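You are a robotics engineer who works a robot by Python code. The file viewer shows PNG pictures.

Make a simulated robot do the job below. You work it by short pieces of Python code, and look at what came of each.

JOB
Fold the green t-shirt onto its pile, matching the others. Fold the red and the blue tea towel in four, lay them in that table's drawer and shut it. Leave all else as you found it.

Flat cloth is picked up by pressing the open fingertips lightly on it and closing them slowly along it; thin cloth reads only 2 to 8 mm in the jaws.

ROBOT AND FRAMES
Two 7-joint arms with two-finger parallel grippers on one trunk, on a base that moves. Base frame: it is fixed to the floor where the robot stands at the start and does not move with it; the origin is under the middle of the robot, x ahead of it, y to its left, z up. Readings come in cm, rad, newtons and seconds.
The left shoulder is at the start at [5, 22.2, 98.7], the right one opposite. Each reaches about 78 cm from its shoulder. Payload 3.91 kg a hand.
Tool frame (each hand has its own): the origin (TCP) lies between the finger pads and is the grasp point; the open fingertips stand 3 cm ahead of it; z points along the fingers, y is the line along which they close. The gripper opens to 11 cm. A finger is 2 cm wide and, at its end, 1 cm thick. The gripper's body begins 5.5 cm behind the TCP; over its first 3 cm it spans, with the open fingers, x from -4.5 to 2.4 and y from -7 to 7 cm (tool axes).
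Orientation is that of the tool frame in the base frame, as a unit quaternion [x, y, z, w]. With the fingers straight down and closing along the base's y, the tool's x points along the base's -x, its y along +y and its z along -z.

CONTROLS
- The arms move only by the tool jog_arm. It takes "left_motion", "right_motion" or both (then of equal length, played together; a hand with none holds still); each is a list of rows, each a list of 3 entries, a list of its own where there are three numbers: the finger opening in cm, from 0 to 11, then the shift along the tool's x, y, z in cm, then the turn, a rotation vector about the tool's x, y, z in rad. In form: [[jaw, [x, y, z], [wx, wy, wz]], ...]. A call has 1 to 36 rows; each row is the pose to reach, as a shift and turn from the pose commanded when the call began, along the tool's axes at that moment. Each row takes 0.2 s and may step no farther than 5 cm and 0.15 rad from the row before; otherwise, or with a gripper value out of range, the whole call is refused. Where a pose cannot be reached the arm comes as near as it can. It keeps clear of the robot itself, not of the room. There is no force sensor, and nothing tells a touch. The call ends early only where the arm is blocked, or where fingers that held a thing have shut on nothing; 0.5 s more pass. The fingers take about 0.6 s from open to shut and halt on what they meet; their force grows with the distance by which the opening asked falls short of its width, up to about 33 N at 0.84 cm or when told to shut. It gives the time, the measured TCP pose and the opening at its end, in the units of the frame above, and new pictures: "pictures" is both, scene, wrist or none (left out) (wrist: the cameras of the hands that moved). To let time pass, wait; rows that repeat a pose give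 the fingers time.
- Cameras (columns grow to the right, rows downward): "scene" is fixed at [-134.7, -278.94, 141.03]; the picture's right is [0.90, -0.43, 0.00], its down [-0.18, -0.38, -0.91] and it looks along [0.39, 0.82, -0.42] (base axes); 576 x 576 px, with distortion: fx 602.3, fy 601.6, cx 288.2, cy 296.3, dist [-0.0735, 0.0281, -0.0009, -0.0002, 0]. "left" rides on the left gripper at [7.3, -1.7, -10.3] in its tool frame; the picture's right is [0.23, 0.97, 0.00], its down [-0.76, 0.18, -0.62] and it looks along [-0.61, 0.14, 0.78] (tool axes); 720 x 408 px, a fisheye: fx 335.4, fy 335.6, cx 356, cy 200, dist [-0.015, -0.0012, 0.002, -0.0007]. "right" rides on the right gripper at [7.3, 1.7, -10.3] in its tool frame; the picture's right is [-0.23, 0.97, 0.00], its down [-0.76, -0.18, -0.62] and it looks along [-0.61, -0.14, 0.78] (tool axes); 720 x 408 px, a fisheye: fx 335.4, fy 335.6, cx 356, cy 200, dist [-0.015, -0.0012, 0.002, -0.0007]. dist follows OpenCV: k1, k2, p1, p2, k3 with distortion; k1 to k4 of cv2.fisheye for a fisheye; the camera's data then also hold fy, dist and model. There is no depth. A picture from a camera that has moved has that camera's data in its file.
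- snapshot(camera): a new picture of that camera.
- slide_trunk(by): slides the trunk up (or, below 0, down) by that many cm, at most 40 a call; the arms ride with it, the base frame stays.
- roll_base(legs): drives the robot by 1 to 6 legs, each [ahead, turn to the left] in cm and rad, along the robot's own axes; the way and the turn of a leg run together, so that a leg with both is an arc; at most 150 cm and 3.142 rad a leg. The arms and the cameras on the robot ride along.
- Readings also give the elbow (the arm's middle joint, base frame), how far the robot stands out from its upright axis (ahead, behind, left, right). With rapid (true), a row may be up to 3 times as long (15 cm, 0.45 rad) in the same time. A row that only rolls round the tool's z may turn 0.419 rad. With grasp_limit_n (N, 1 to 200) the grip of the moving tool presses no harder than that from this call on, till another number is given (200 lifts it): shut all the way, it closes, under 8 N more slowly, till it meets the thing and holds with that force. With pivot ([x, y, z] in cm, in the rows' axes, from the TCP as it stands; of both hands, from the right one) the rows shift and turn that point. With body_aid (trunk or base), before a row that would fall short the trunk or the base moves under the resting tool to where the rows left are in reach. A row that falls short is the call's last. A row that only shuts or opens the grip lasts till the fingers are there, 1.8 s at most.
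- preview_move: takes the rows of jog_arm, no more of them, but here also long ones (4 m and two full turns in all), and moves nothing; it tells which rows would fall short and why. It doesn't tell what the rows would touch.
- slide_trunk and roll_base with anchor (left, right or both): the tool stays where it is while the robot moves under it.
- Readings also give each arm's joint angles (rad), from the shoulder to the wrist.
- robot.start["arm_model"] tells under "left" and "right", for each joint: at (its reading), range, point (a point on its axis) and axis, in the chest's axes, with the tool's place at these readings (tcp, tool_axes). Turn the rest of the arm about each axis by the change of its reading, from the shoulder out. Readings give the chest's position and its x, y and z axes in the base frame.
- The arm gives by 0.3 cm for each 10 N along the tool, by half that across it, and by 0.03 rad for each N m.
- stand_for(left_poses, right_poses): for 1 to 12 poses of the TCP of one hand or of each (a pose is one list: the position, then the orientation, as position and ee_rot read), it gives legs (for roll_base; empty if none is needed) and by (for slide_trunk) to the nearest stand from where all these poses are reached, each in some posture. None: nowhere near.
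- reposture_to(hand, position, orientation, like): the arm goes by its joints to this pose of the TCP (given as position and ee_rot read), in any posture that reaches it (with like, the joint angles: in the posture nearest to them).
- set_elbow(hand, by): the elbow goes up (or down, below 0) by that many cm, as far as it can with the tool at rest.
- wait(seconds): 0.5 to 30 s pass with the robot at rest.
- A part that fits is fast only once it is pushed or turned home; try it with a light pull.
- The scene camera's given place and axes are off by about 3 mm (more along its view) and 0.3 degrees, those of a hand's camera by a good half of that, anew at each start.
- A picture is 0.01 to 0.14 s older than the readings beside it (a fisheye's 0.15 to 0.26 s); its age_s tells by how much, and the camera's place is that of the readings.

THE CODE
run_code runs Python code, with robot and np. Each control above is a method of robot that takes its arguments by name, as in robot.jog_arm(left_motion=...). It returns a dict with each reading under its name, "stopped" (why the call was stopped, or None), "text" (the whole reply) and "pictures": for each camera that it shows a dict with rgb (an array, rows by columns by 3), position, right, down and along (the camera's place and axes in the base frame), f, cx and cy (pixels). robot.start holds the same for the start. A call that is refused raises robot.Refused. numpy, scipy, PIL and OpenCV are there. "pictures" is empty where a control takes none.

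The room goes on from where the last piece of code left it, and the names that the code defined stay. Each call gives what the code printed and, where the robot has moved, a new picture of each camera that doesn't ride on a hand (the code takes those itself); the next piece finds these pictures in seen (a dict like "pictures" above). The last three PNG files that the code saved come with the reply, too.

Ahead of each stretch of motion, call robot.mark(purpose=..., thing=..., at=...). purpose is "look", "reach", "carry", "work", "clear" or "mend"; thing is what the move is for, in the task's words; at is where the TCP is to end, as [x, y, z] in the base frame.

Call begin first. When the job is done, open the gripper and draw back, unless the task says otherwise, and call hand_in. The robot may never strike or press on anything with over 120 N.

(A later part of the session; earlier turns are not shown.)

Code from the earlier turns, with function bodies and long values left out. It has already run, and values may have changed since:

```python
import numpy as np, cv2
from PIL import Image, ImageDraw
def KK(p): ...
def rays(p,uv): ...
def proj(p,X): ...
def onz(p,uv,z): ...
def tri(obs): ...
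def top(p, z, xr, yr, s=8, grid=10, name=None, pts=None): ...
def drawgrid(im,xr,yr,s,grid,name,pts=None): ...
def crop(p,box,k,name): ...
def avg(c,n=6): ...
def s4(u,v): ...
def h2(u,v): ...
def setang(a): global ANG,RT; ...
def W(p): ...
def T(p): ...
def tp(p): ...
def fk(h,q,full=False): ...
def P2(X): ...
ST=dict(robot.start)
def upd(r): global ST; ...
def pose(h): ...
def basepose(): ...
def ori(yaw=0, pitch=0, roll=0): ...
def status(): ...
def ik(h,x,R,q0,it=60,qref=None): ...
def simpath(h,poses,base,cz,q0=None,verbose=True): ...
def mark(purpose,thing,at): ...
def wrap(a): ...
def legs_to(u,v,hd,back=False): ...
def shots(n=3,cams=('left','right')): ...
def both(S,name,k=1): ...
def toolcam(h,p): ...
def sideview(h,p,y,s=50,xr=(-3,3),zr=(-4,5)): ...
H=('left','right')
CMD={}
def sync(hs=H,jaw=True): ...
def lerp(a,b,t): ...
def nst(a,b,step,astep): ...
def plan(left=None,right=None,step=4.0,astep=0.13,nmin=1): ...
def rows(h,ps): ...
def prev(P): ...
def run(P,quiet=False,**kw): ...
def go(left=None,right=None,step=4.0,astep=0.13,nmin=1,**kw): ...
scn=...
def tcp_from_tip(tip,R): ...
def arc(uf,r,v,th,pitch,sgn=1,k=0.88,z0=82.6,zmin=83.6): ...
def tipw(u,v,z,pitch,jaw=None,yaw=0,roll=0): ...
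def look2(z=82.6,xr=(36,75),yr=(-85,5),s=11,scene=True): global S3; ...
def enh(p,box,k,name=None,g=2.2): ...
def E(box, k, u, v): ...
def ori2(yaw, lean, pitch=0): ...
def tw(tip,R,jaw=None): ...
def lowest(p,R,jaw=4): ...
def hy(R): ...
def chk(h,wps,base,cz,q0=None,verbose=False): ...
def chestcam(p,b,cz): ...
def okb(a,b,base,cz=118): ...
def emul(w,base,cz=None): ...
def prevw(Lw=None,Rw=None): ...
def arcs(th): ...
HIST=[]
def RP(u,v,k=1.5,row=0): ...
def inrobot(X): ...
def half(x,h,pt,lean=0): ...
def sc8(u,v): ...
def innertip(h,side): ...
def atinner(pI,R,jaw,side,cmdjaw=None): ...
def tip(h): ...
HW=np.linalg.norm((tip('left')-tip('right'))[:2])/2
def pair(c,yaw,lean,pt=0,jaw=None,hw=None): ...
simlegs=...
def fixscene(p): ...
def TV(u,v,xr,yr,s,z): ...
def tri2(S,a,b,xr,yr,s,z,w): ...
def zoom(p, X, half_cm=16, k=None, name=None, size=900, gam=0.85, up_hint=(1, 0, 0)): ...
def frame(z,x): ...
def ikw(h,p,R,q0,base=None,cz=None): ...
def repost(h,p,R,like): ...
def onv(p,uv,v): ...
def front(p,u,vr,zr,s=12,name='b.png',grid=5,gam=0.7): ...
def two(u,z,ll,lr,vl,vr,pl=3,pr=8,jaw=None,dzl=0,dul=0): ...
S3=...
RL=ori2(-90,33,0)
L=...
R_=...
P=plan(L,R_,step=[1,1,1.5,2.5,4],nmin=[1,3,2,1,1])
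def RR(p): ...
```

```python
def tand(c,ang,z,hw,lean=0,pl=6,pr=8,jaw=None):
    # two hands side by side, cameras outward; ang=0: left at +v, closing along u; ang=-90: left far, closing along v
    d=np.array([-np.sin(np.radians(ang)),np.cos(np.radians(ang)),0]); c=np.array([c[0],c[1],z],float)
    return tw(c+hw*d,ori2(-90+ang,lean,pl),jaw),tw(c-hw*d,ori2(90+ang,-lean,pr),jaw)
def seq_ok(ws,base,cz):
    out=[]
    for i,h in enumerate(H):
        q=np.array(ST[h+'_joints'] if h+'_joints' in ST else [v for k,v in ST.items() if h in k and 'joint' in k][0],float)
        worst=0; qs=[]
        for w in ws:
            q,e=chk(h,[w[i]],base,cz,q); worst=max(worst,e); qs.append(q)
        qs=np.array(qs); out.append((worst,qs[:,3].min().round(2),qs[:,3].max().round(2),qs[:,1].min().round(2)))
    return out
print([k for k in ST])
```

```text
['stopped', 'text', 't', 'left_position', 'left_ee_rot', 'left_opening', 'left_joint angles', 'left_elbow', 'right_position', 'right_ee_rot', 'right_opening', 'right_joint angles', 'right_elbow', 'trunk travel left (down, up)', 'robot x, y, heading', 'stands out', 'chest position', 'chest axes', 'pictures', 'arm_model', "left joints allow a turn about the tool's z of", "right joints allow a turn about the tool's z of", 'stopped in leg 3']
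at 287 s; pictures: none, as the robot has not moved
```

```python
def seq_ok(ws,base,cz):
    out=[]
    for i,h in enumerate(H):
        q=np.array(ST[h+'_joint angles'],float); worst=0; qs=[]
        for w in ws:
            q,e=chk(h,[w[i]],base,cz,q); worst=max(worst,e); qs.append(q)
        qs=np.array(qs); out.append([float(x) for x in (worst,qs[:,3].min().round(2),qs[:,3].max().round(2),qs[:,1].min().round(2),np.abs(qs[:,5]).max().round(2),np.abs(qs[:,6]).max().round(2))])
    return out
print([j['range'] for j in robot.start['arm_model']['left']['joints']] if 'joints' in robot.start['arm_model']['left'] else robot.start['arm_model']['left'])
print(ST['stands out'])
def redseq(vc):
    return [tand((60.5,-6.75),-60,95,9),tand((60.5,-6.75),-90,82.2,8.25),tand((60.5,-6.75),-90,98,8.25),tand((61,-4),-60,110,8.25),tand((62,vc/2),-30,112,8.25,5),tand((70,vc),0,110,8.25,20),tand((60,vc),0,96,8.25,20),tand((46,vc),0,84,8.25,25)]
import time
t0=time.time()
for legs in ([[6,0.3]],[[8,0.45]],[[8,0.6]],[[0,0.9],[12,-0.5]],[[0,1.0],[14,-0.7]]):
    b=simlegs(legs)[-1]
    for vc in (0,10):
        print(legs,np.array(b),vc,seq_ok(redseq(vc),b,118))
print(time.time()-t0)
```

```text
{'at': [2.29668, 0.48066, -2.16927, 1.04318, 2.21622, -1.72247, 0.41818], 'range': [[-1.15192, 2.96706], [-0.40143, 2.56563], [-2.56563, 2.56563], [0.03491, 2.51327], [-2.86234, 2.86234], [-2.00713, 2.00713], [-3.00197, 3.00197]], 'point': [[5.0, 15.78, 0.0], [5.0, 22.22, 0.0], [10.92, 26.35, 5.25], [26.06, 34.52, 17.18], [34.87, 32.37, 19.76], [52.57, 24.53, 22.72], [52.57, 24.52, 17.22]], 'axis': [[0.0, -1.0, 0.0], [-0.6638, 0.0, 0.7479], [-0.6632, -0.4624, -0.5885], [0.3536, 0.4995, -0.7909], [-0.9039, 0.4002, -0.1514], [-0.4051, -0.9143, 0.002], [0.0006, 0.002, 1.0]], 'slides': [False, False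, False, False, False, False, False], 'tcp': [52.56, 24.5, 3.72], 'tool_axes': [[-1.0, -0.0011, 0.0006], [-0.0011, 1.0, -0.002], [-0.0006, -0.002, -1.0]]}
[42.0, 29.0, 58.0, 29.0]
[[6, 0.3]] [ 24.1 -27.4  20.1] 0 [[0.0, 1.11, 2.36, 0.17, 1.83, 2.53], [0.0, 1.5, 1.94, -0.31, 1.65, 2.17]]
[[6, 0.3]] [ 24.1 -27.4  20.1] 10 [[0.0, 1.11, 2.08, 0.17, 1.83, 2.53], [4.2, 0.97, 1.94, -0.38, 1.71, 2.17]]
[[8, 0.45]] [ 25.8 -26.5  28.7] 0 [[0.0, 0.99, 2.32, -0.04, 1.83, 2.59], [0.0, 1.74, 2.12, -0.25, 1.66, 2.37]]
[[8, 0.45]] [ 25.8 -26.5  28.7] 10 [[0.0, 0.99, 2.06, -0.04, 1.83, 2.59], [0.0, 1.29, 2.12, -0.38, 1.65, 2.37]]
[[8, 0.6]] [ 25.6 -25.9  37.3] 0 [[0.0, 0.66, 2.22, -0.33, 1.85, 2.78], [0.0, 1.9, 2.26, -0.13, 1.68, 2.5]]
[[8, 0.6]] [ 25.6 -25.9  37.3] 10 [[0.0, 0.66, 1.96, -0.33, 1.85, 2.78], [0.0, 1.5, 2.26, -0.28, 1.66, 2.5]]
[[0, 0.9], [12, -0.5]] [ 27.3 -21.   25.8] 0 [[0.0, 1.14, 2.49, -0.03, 1.8, 2.4], [0.0, 1.92, 2.31, -0.23, 1.67, 2.48]]
[[0, 0.9], [12, -0.5]] [ 27.3 -21.   25.8] 10 [[0.0, 1.14, 2.28, -0.03, 1.8, 2.4], [0.0, 1.54, 2.31, -0.37, 1.66, 2.48]]
[[0, 1.0], [14, -0.7]] [ 28.7 -19.8  20.1] 0 [[8.0, 1.34, 2.49, 0.12, 1.79, 2.25], [0.0, 1.91, 2.3, -0.31, 1.67, 2.46]]
[[0, 1.0], [14, -0.7]] [ 28.7 -19.8  20.1] 10 [[0.0, 1.34, 2.39, 0.12, 1.79, 2.25], [0.0, 1.53, 2.3, -0.38, 1.76, 2.46]]
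0.25542521476745605
at 287 s; pictures: none, as the robot has not moved
```

```python
L=[tw([69,-3,96],ori2(-170,0,4),5.0)]
R_=[tw([52,-12,96],ori2(12,0,4),5.0)]
P=plan(L,R_); r=prev(P)
if 'every row' in r['text']:
    mark('reach','red tea towel',[60.5,-6.75,85])
    run(P)
    r=upd(robot.roll_base(legs=[[8,0.45]],anchor='both')); print(r['text'][:400]); sync(); status()
    look2(82.4,(42,82),(-42,30),12,scene=False)
```

```text
10 rows; every row is in reach
err {'left': array([-0.05,  0.04,  0.07]), 'right': array([ 0.13, -0.04, -0.14])} open [4.83, 4.83] cz 118.23
t: 295.6
left_position: [65.0, 24.03, 98.95]
left_ee_rot: [0.958, 0.284, -0.033, 0.01]
left_opening: 4.83
left_joint angles: [1.548, 0.236, -1.548, 1.22, 1.592, -1.63, -2.386]
left_elbow: [37.4, 27.9, 117.7]
right_position: [52.57, 8.88, 98.8]
right_ee_rot: [-0.296, 0.954, 0.009, 0.035]
right_opening: 4.83
right_joint angles: [1.902, 0.106, -1.869, 1.969, 1.721, -1.246, 1.997]
right_elbow: [73.3, 
t 295.6 base [ 24.5  -27.11  23.68] chest z 118.31 stopped stopped in leg 1: the robot was blocked (the scanner: something stands in the base's way); the commanded pose is now the measured one
left [69.25 -2.67 98.95] z-axis [-0.07 -0.01 -1.  ] y-axis [ 0.18 -0.98  0.  ] open 4.83 q [ 1.55  0.24 -1.55  1.22  1.59 -1.63 -2.39] elb [ 45.23  11.46 117.7 ]
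right [ 51.97 -11.91  98.8 ] z-axis [ 0.07  0.01 -1.  ] y-axis [-0.21  0.98 -0.  ] open 4.83 q [ 1.9   0.11 -1.87  1.97  1.72 -1.25  2.  ] elb [ 64.66 -35.44 127.4 ]
at 296 s; pictures: scene, a.png, b.png
```

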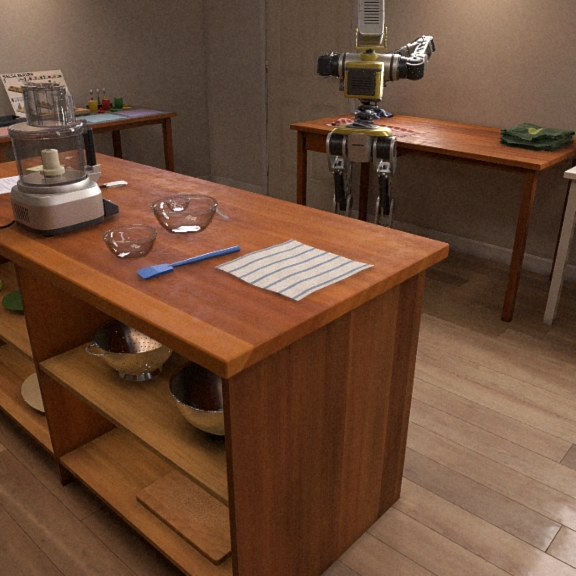

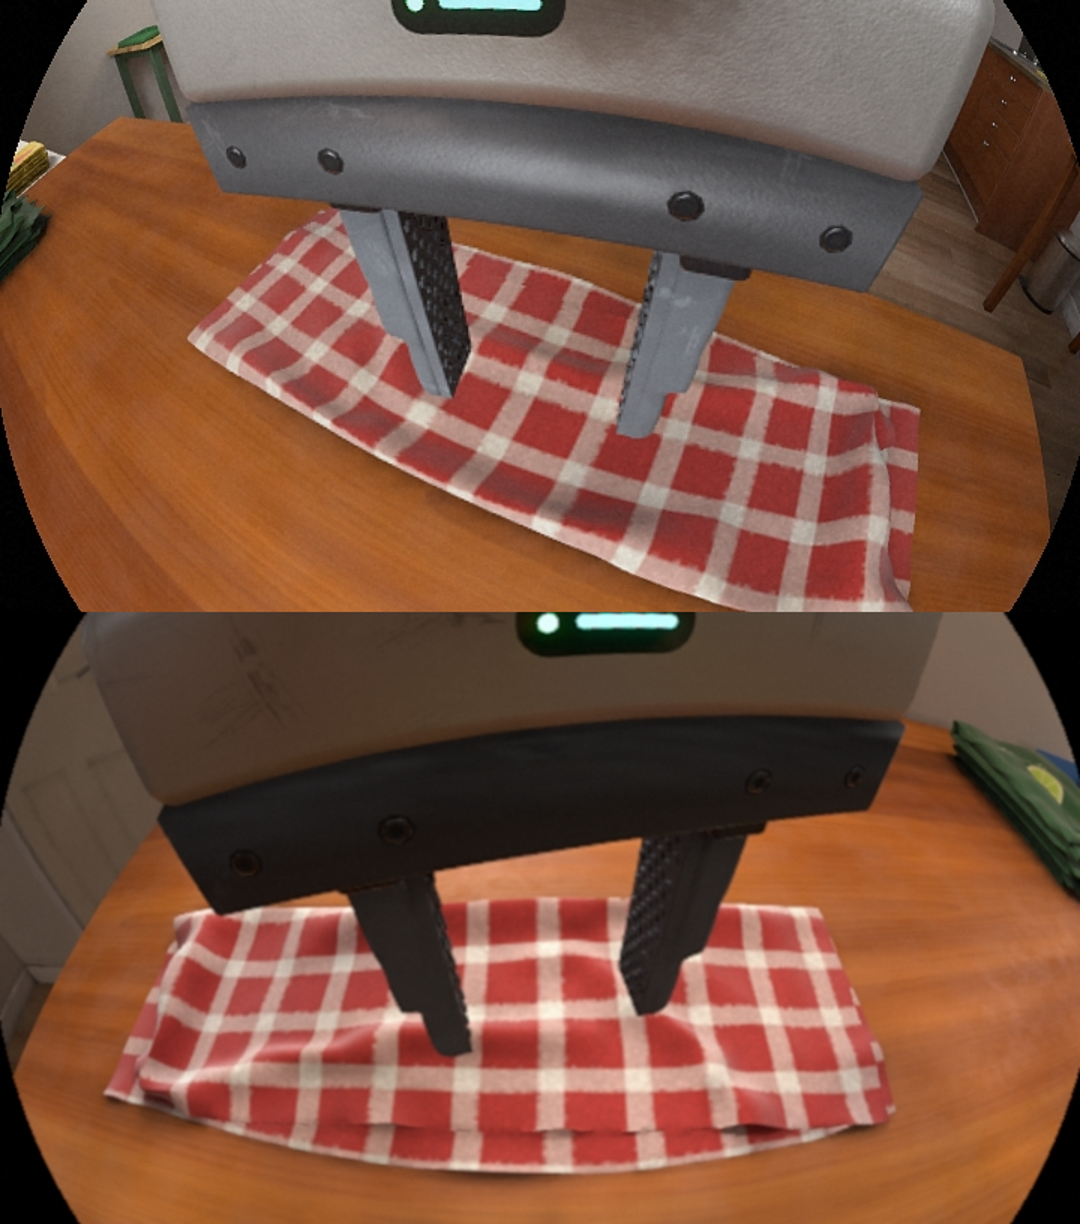

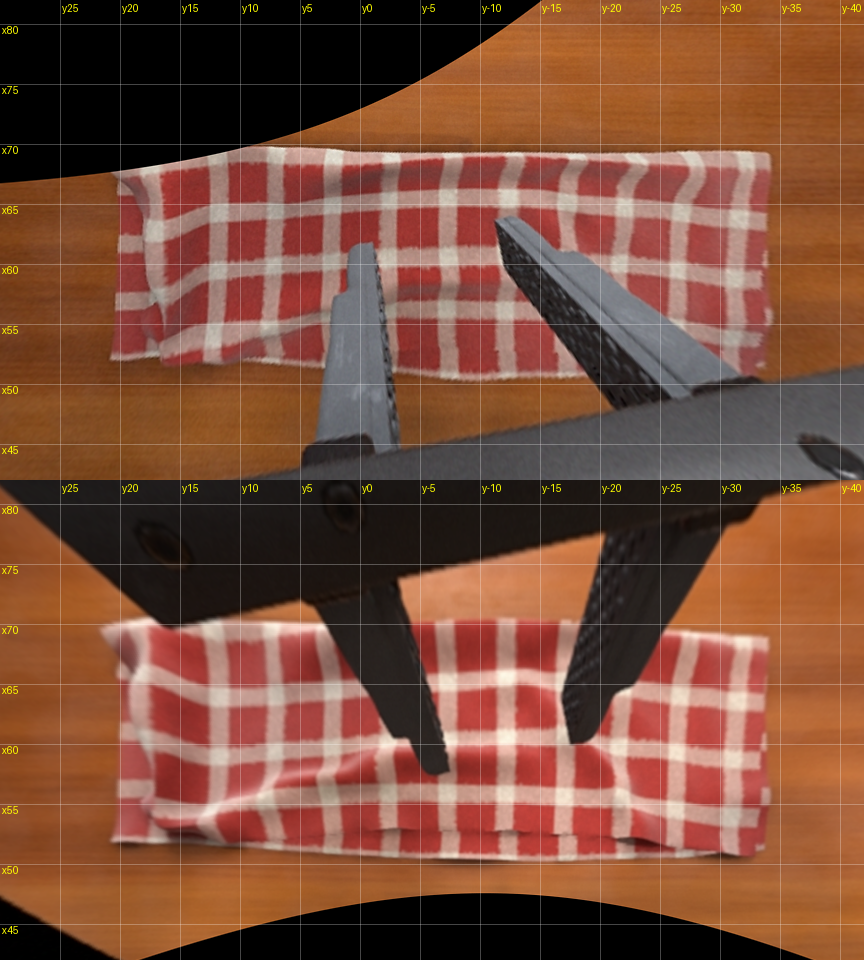

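```python
b=basepose()
for vc in (3,6,8): print(vc,seq_ok(redseq(vc),b,118.3))
c=(60.3,-6.7)
a1=tand(c,-90,87,8.0,0,5,7,5.0); a2=tand(c,-90,83.6,8.0,0,5,7,5.0)
P=plan([a1[0],a2[0]],[a1[1],a2[1]],step=[3.5,2]); r=prev(P)
if 'every row' in r['text']:
    mark('reach','red tea towel',[60.3,-6.7,85])
    run(P)
    S3=shots(3); both(S3,'a.png',1.5)
```

```text
3 [[0.0, 1.03, 2.26, 0.07, 1.82, 2.57], [0.0, 1.47, 2.01, -0.33, 1.63, 2.25]]
6 [[0.0, 1.03, 2.18, 0.07, 1.82, 2.57], [0.0, 1.33, 2.01, -0.37, 1.63, 2.25]]
8 [[0.0, 1.03, 2.12, 0.07, 1.82, 2.57], [0.0, 1.22, 2.01, -0.38, 1.63, 2.25]]
5 rows; every row is in reach
err {'left': array([ 0.01, -0.01,  0.01]), 'right': array([-0.01, -0.02,  0.  ])} open [4.83, 4.83] cz 118.32
at 297 s; pictures: scene, a.png
```

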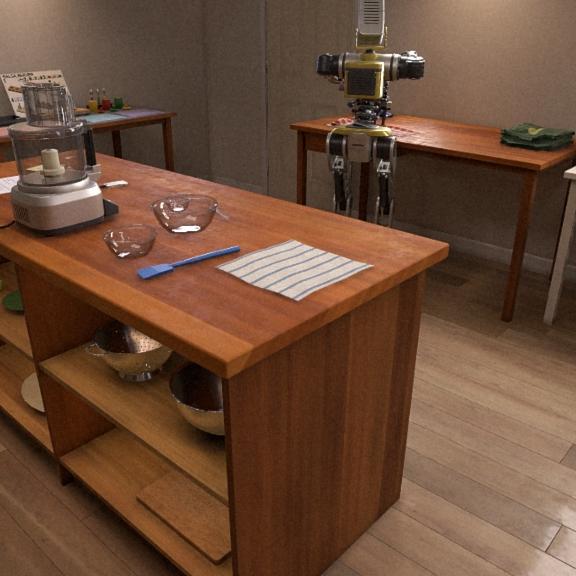

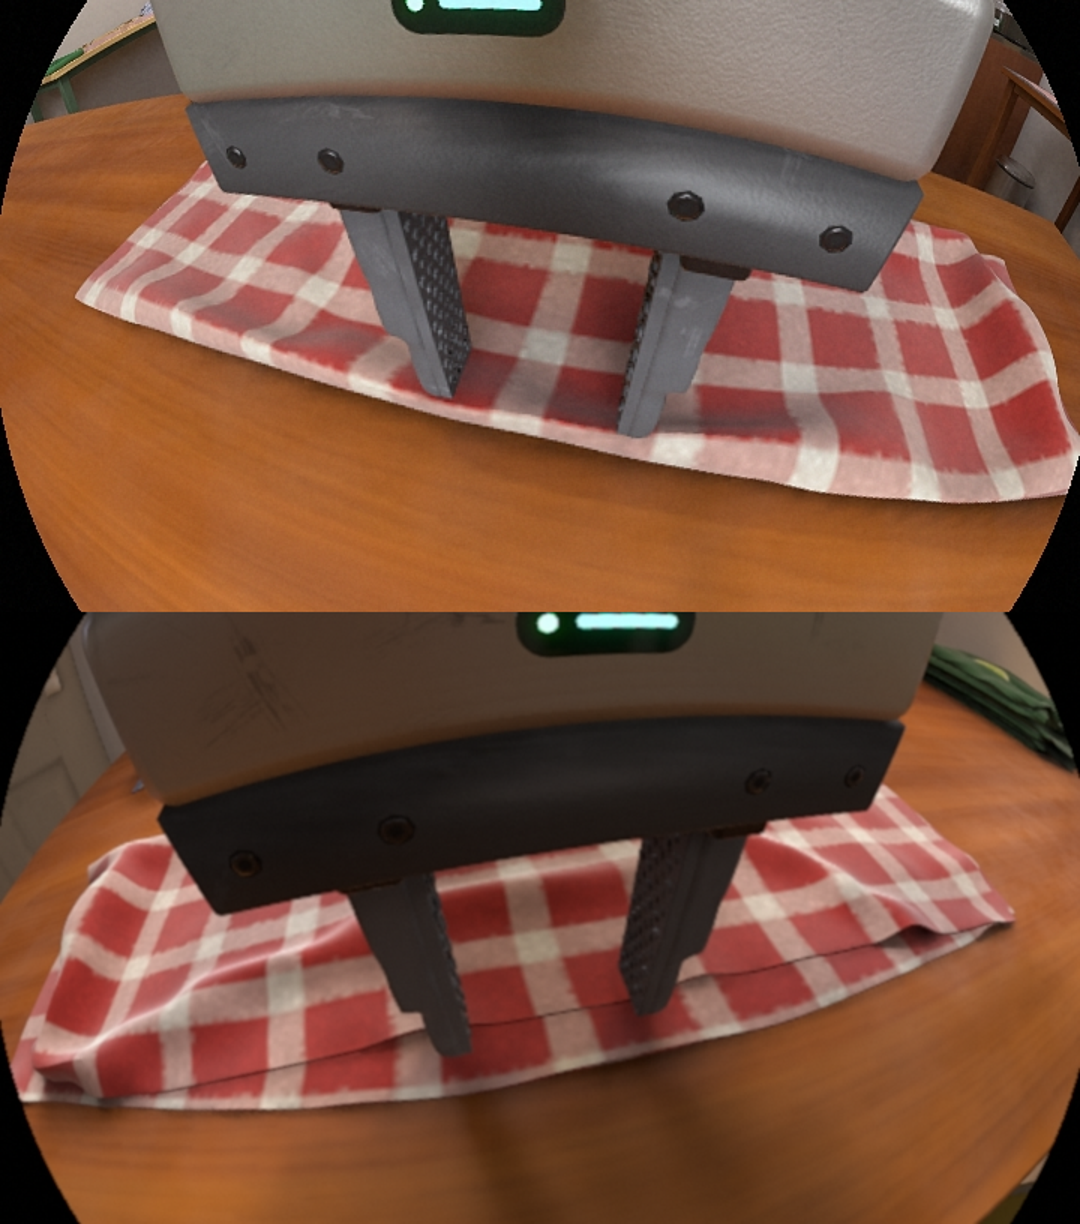

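```python
a=np.array(top(S3['right'],82.3,(47,58),(-17,3),45,grid=1,name='b.png'))
b_=np.array(top(S3['left'],82.6,(62,73),(-17,3),45,grid=1,name='b.png'))
Image.fromarray(np.vstack([b_,a])).save('b.png')
```

```text
at 297 s; pictures: b.png
```

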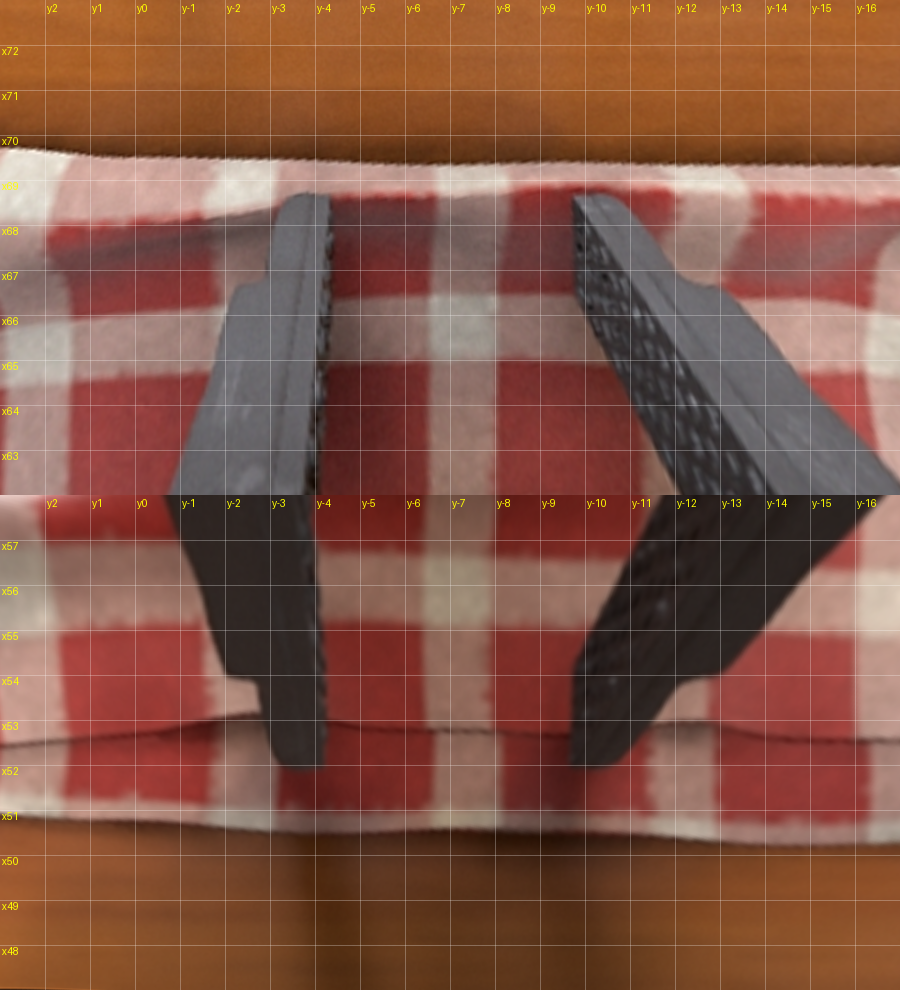

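```python
c=(60.35,-6.7); hw=7.65
mark('reach','red tea towel',[60.35,-6.7,85])
a=tand(c,-90,82.02,hw,0,5,6,5.0); a0=tand(c,-90,82.05,hw,0,5,6,0.0)
P=plan([a[0],a0[0]],[a[1],a0[1]],step=1,nmin=[2,9]); run(P)
run(plan([CMD['left']],[CMD['right']],nmin=2))
mark('work','red tea towel',[60.35,-6.7,92])
a=tand(c,-90,89,hw+0.15,0,5,6,0.0)
go([a[0]],[a[1]],step=2.5)
S3=shots(3); both(S3,'a.png',1.5)
```

```text
err {'left': array([ 0.01, -0.12,  0.27]), 'right': array([-0.1 ,  0.04,  0.28])} open [0.21, 0.62] cz 118.38
err {'left': array([ 0.01, -0.12,  0.27]), 'right': array([-0.1 ,  0.04,  0.28])} open [0.21, 0.62] cz 118.38
err {'left': array([-0.02, -0.01,  0.04]), 'right': array([-0.02, -0.01,  0.07])} open [0.21, 0.35] cz 118.32
at 308 s; pictures: scene, a.png
```

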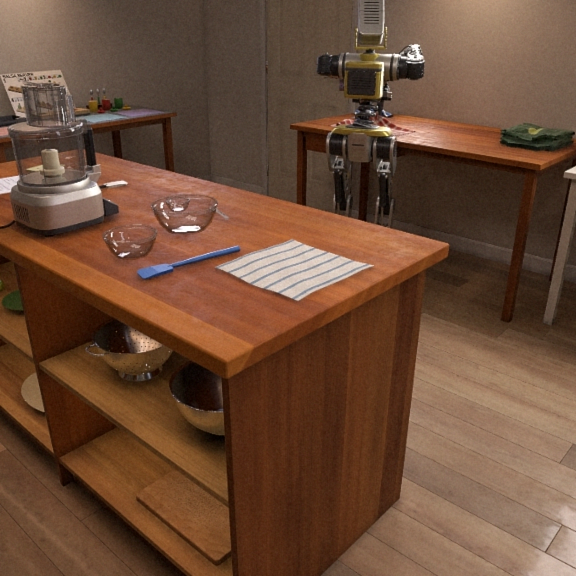

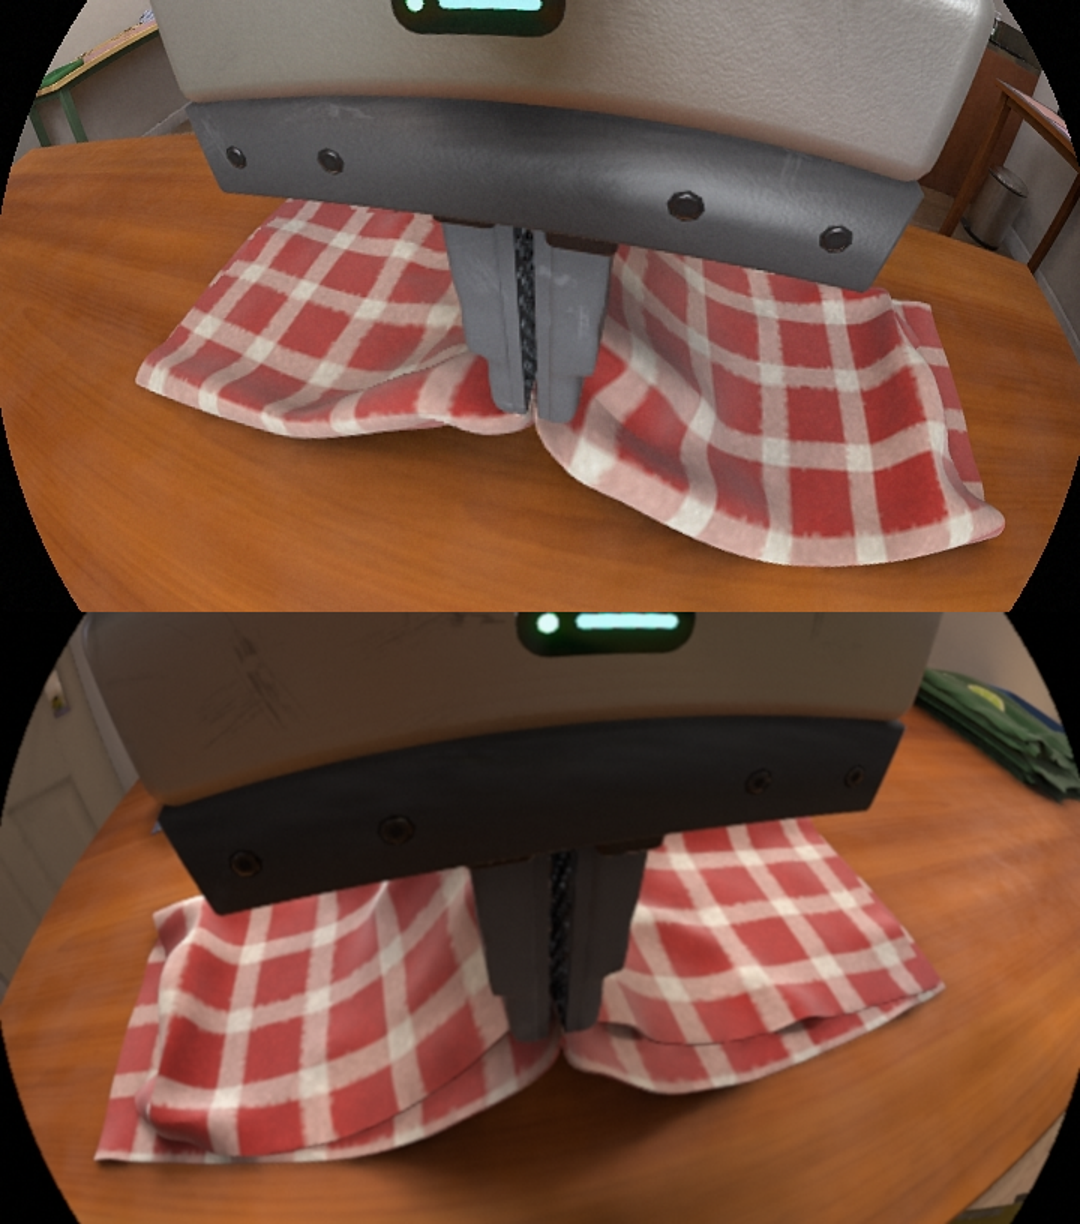

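```python
hw=7.9
ws=[tand((60.35,-6.7),-90,108.5,hw,0,4,5,0),tand((61,-5),-70,111,hw,0,3,4,0),tand((62.5,0),-35,111.5,hw,4,2,3,0),tand((65,6),0,111,hw,10,2,2,0)]
P=plan([w[0] for w in ws],[w[1] for w in ws],step=[3,2.5,2.5,2.5],astep=0.11); r=prev(P)
if 'every row' in r['text']:
    mark('work','red tea towel',[65,6,114])
    run(P)
    S3=shots(3); both(S3,'a.png',1.5); scn()
```

```text
23 rows; every row is in reach
err {'left': array([ 0.04, -0.04,  0.03]), 'right': array([-0.03,  0.04,  0.03])} open [0.21, 0.32] cz 118.33
at 315 s; pictures: scene, a.png, s.png
```

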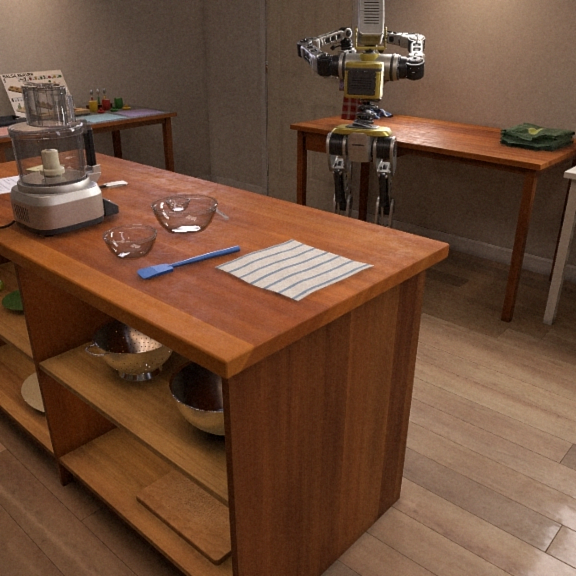

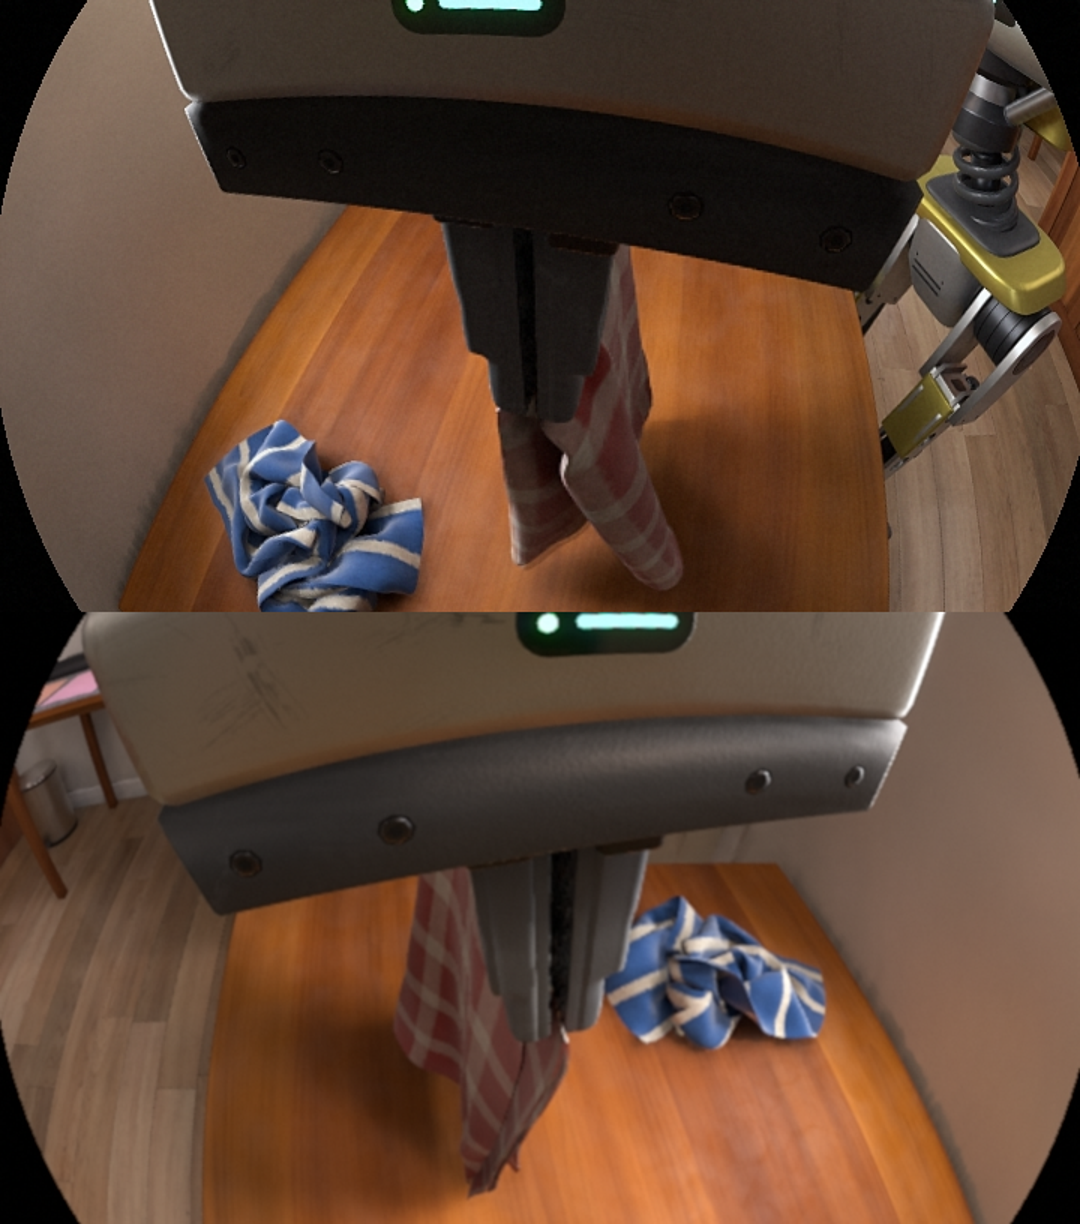

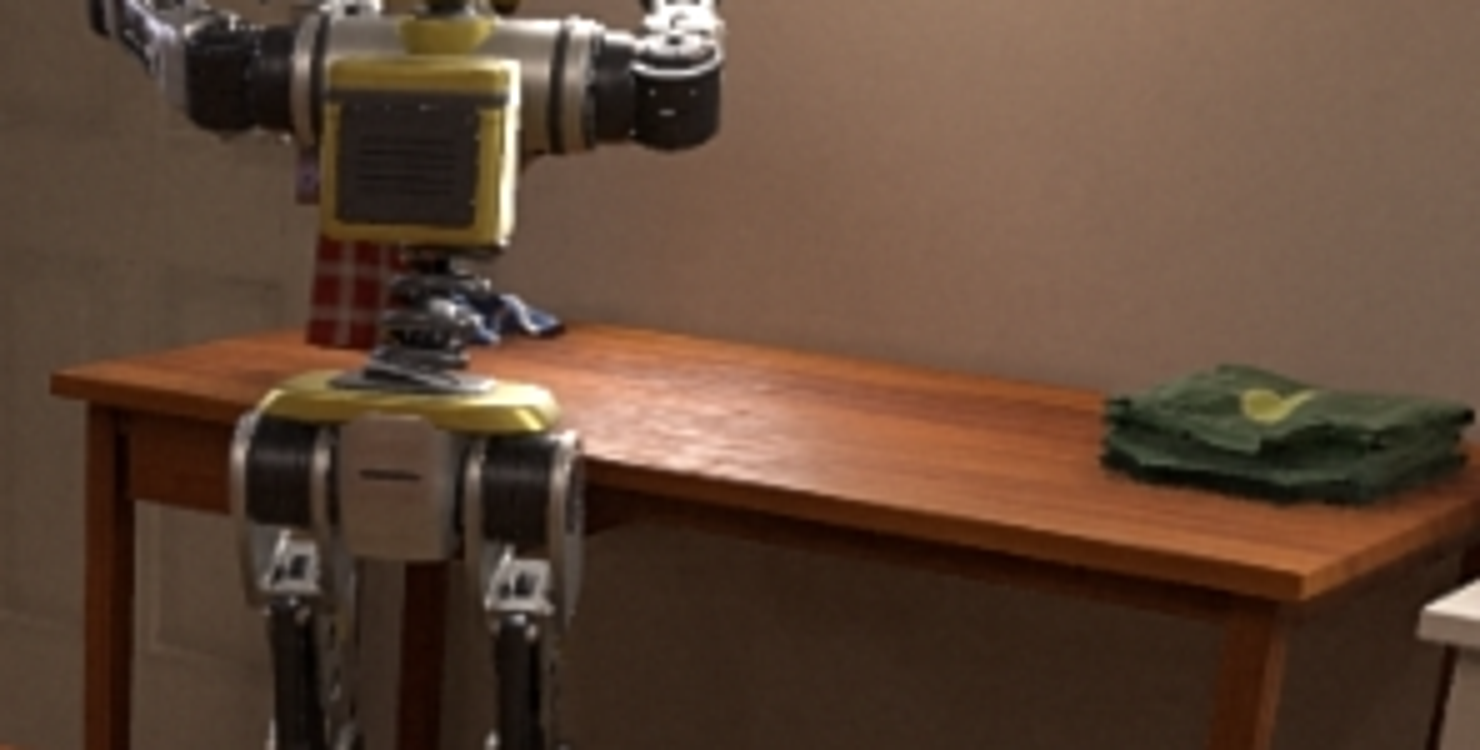

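```python
S3=shots(8); HIST.append((dict(ST),S3))
zl=zoom(S3['left'],[63,8,88],16,name='a.png',size=900,gam=0.6)
zr=zoom(S3['right'],[63,4,88],16,name='b.png',size=900,gam=0.6)
p=scn('s.png',(325,80,395,130),14)
```

```text
at 315 s; pictures: a.png, b.png, s.png
```

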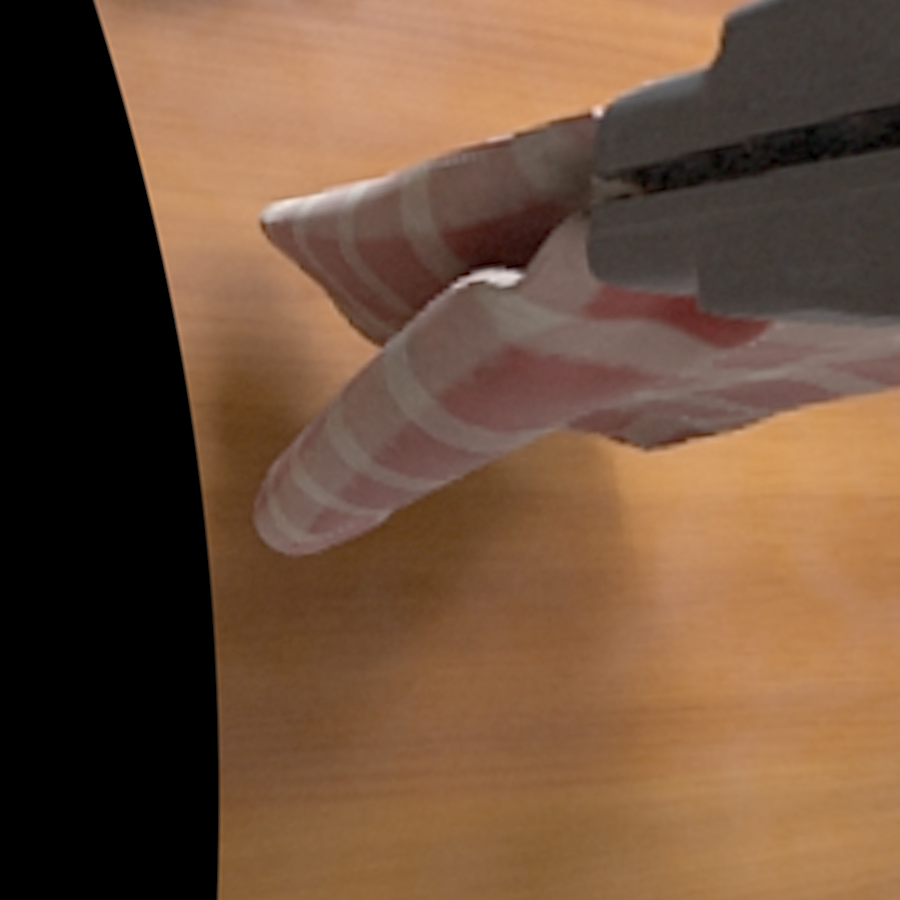

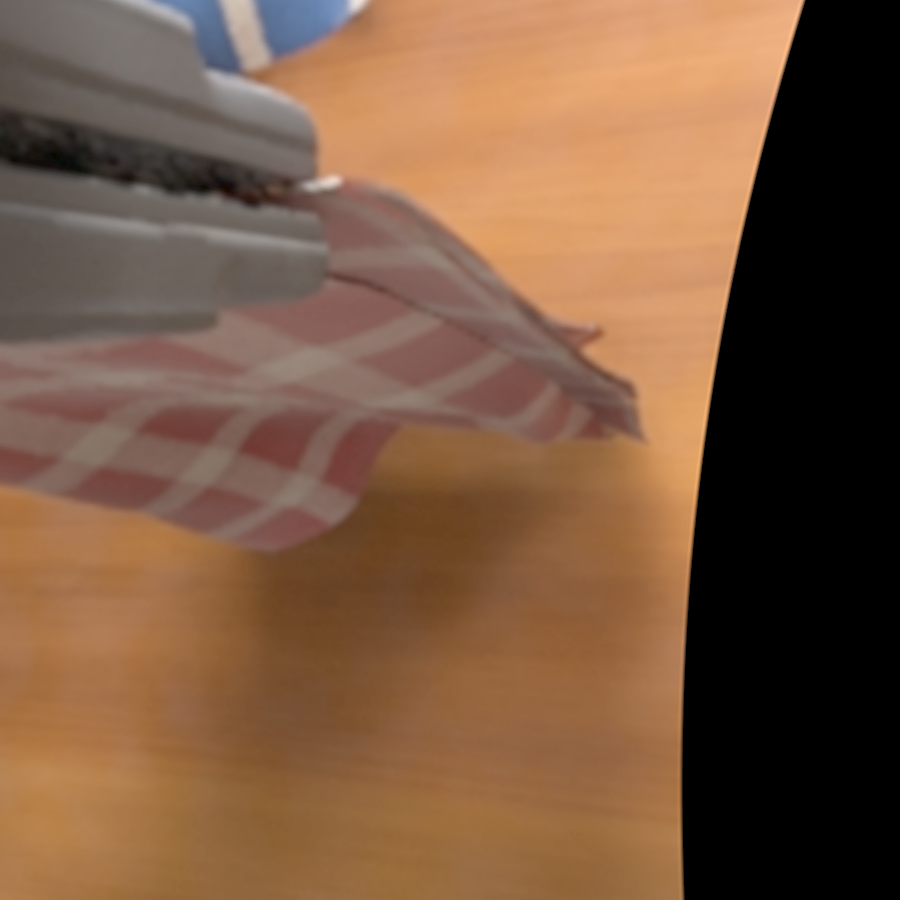

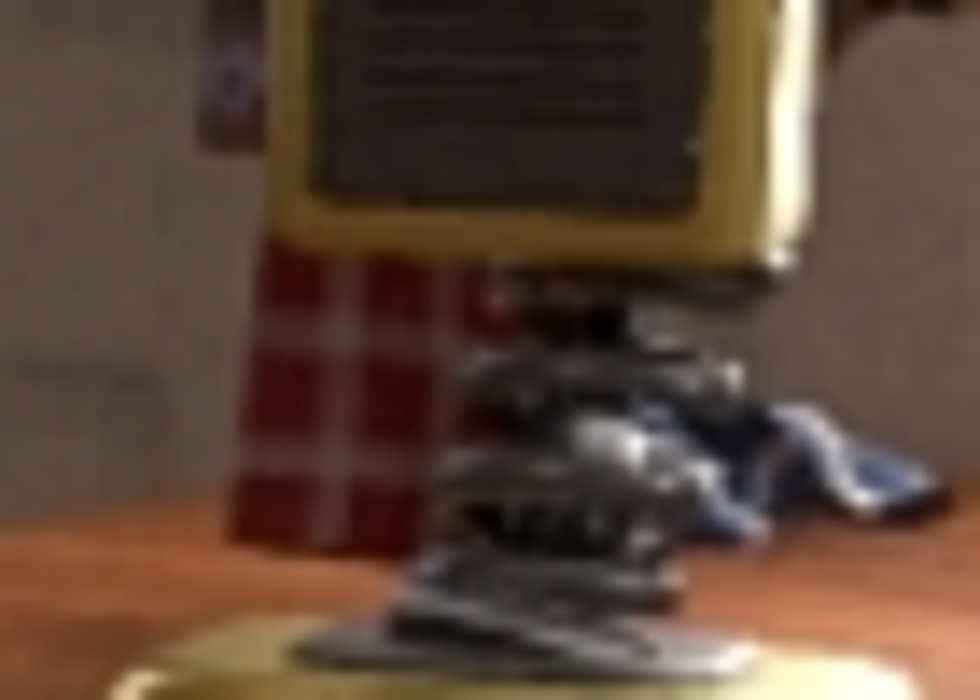

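```python
vc=6.5
path=[(75,110.5,28),(71,107.3,28),(66,104.3,28),(60,99.5,28),(54,93.5,30),(49,88,32),(45.6,84.0,33)]
ws=[tand((u,vc),0,z,hw,l,2,2,0) for u,z,l in path]
P=plan([w[0] for w in ws],[w[1] for w in ws],step=[3,2.5,2.5,2.5,2.5,2.5,2],astep=0.11); r=prev(P)
if 'every row' in r['text']:
    mark('work','red tea towel',[44,vc,86.5])
    run(P)
    look2(82.6,(38,78),(-14,26),12,scene=False)
```

```text
25 rows; right hand would fall short: row 24, 25 (row 24: the arm would meet the robot's body; short by 0.8 cm and 0.0 rad; no clear posture reaches the last pose from here; it does with the base -10.0 cm ahead and 0.0 to the left; it does with the tool turned by [-0.105, 0.244, 0.0] rad about the base axes; with body_aid the robot looks for a place from which the rows are in reach)
at 315 s; pictures: scene
```

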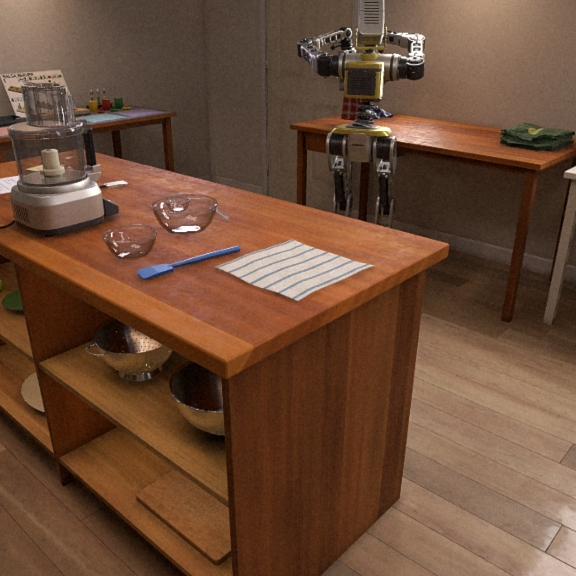

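```python
for l2,pr in ((26,2),(26,10),(22,6),(18,4)):
    path=[(75,110.5,28,2),(71,107.3,28,2),(66,104.3,28,2),(60,99.5,28,2),(54,93.5,28,pr/2),(49,88,l2,pr),(45.6,83.7,l2,pr)]
    ws=[tand((u,vc),0,z,hw,l,2,p_,0) for u,z,l,p_ in path]
    rel=[tand((45.5,vc),0,83.7,hw,l2,2,pr,2.8),tand((43.3,vc),0,84.8,hw,l2,2,pr,3.0),tand((42,vc),0,88.5,hw,l2-5,2,pr,3.2)]
    P=plan([w[0] for w in ws+rel],[w[1] for w in ws+rel],step=3); print(l2,pr); r=prev(P)
```

```text
26 2
23 rows; right hand would fall short: row 21, 22, 23 (row 21: the arm would meet the robot's body; short by 2.2 cm and 0.0 rad; no clear posture reaches the last pose from here; it does with the base -10.0 cm ahead and 0.0 to the left; it does with the tool turned by [-0.105, 0.244, 0.0] rad about the base axes; with body_aid the robot looks for a place from which the rows are in reach)
26 10
23 rows; every row is in reach
22 6
23 rows; every row is in reach
18 4
23 rows; every row is in reach
at 315 s; pictures: scene
```

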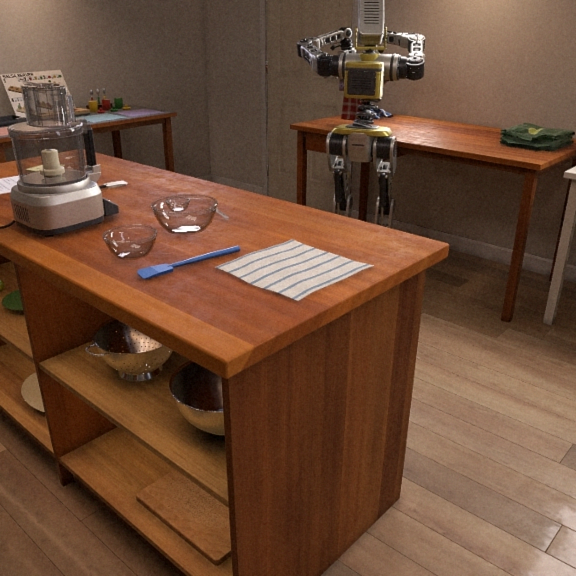

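```python
l2,pr=25,8
path=[(75,110.5,28,2),(71,107.3,28,2),(66,104.3,28,2),(60,99.5,28,2),(54,93.5,28,pr/2),(49,88,l2,pr),(45.7,84.2,l2,pr)]
ws=[tand((u,vc),0,z,hw,l,2,p_,0) for u,z,l,p_ in path]
P=plan([w[0] for w in ws],[w[1] for w in ws],step=[3,2.5,2.5,2.5,2.5,2.5,2],astep=0.11); r=prev(P)
if 'every row' in r['text']:
    mark('work','red tea towel',[44,vc,86.5])
    run(P)
    look2(82.6,(38,78),(-14,26),12,scene=False)
```

```text
24 rows; every row is in reach
err {'left': array([ 0.03, -0.01, -0.04]), 'right': array([-0.01, -0.02, -0.  ])} open [0.21, 0.32] cz 118.41
at 320 s; pictures: scene, a.png, b.png
```

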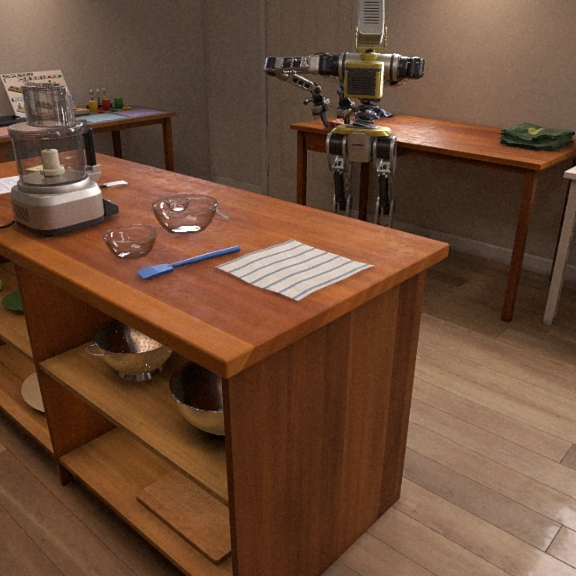

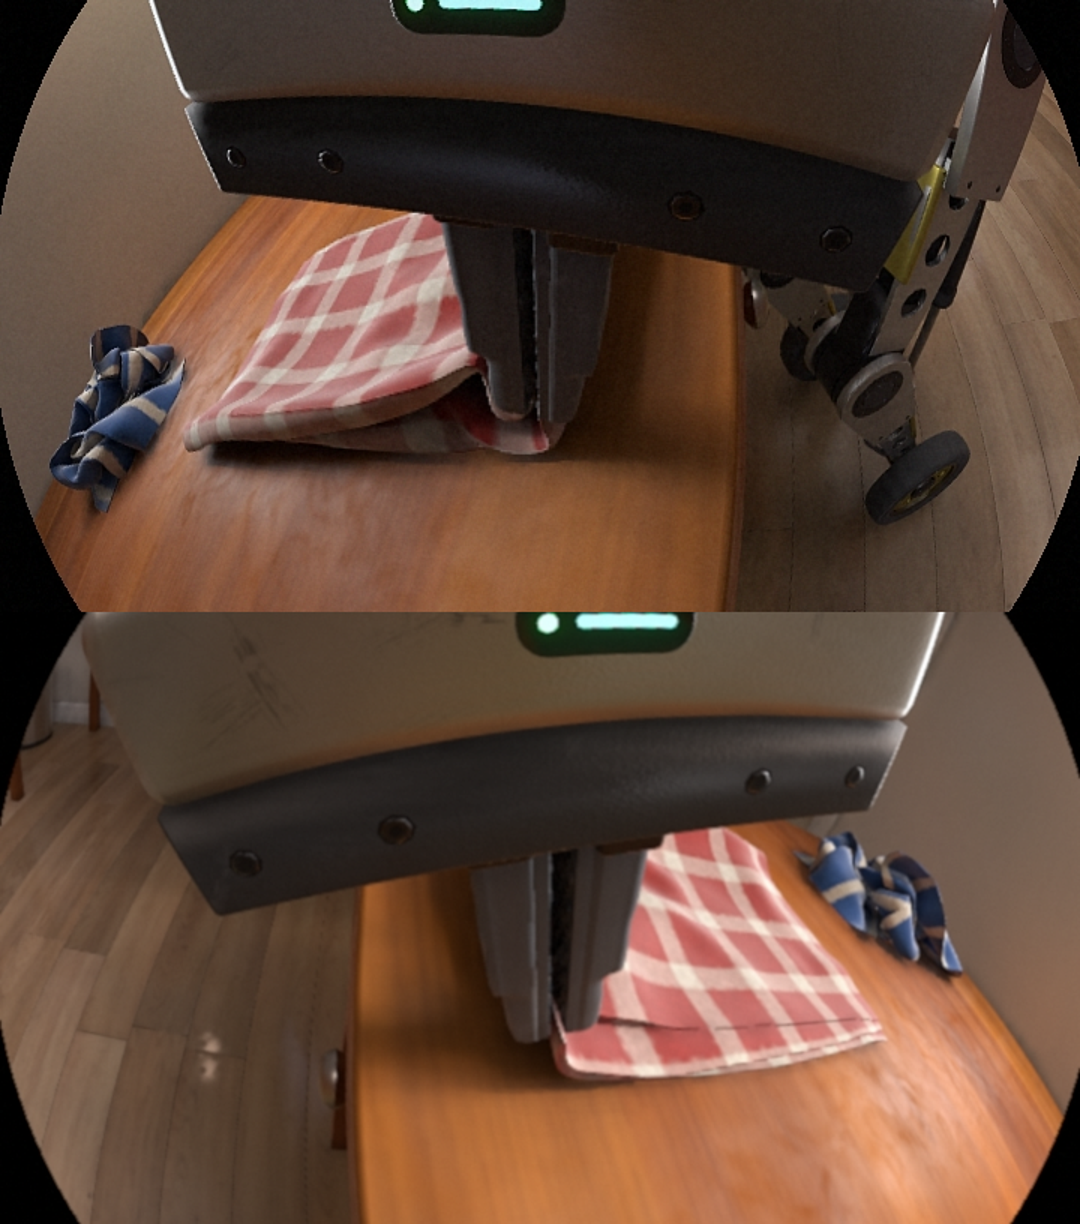

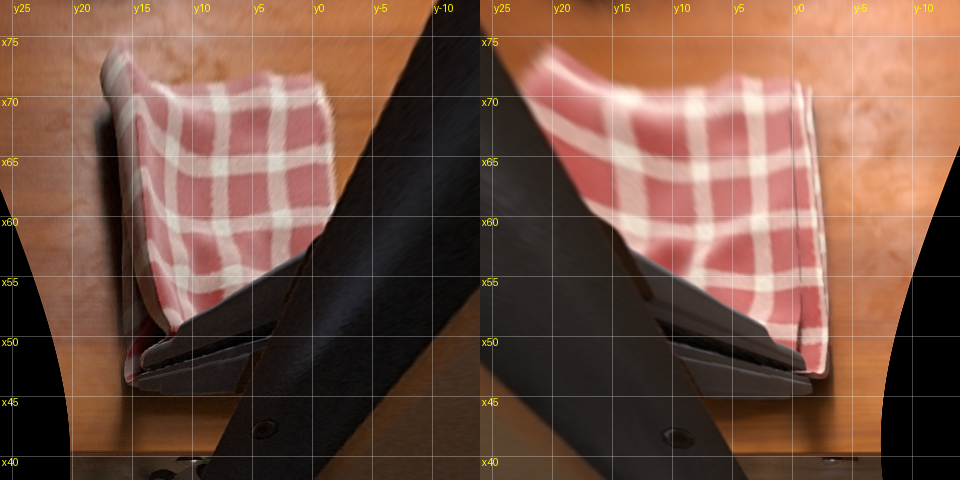

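```python
S3=shots(6); HIST.append((dict(ST),S3)); KN=S3
kl=zoom(S3['left'],[39,6,76],10,name='c.png',size=500,gam=0.6); kr=zoom(S3['right'],[39,0,76],10,name='d.png',size=500,gam=0.6)
Image.fromarray(np.hstack([kl['rgb'],kr['rgb']])).save('c.png')
rel=[tand((45.5,vc),0,83.7,hw,l2,2,pr,0),tand((45.4,vc),0,83.7,hw,l2,2,pr,2.8),tand((43.2,vc),0,84.8,hw,l2,2,pr,3.0),tand((42,vc),0,88.5,hw,l2-5,2,pr,3.2)]
L=[w[0] for w in rel]+[tw([52,13,101],ori2(-75,5,-5),4.5)]
R_=[w[1] for w in rel]+[tw([50,-14,101],ori2(75,-5,-5),4.5)]
P=plan(L,R_,step=[1,1,1.5,2.5,4],nmin=[1,3,2,1,1]); r=prev(P)
if 'every row' in r['text']:
    mark('clear','red tea towel',[52,13,104])
    run(P)
    look2(82.6,(38,78),(-14,26),12,scene=False)
```

```text
13 rows; every row is in reach
err {'left': array([0.01, 0.01, 0.05]), 'right': array([ 0.  , -0.05,  0.  ])} open [4.55, 4.55] cz 118.28
at 325 s; pictures: scene, c.png, a.png, b.png
```

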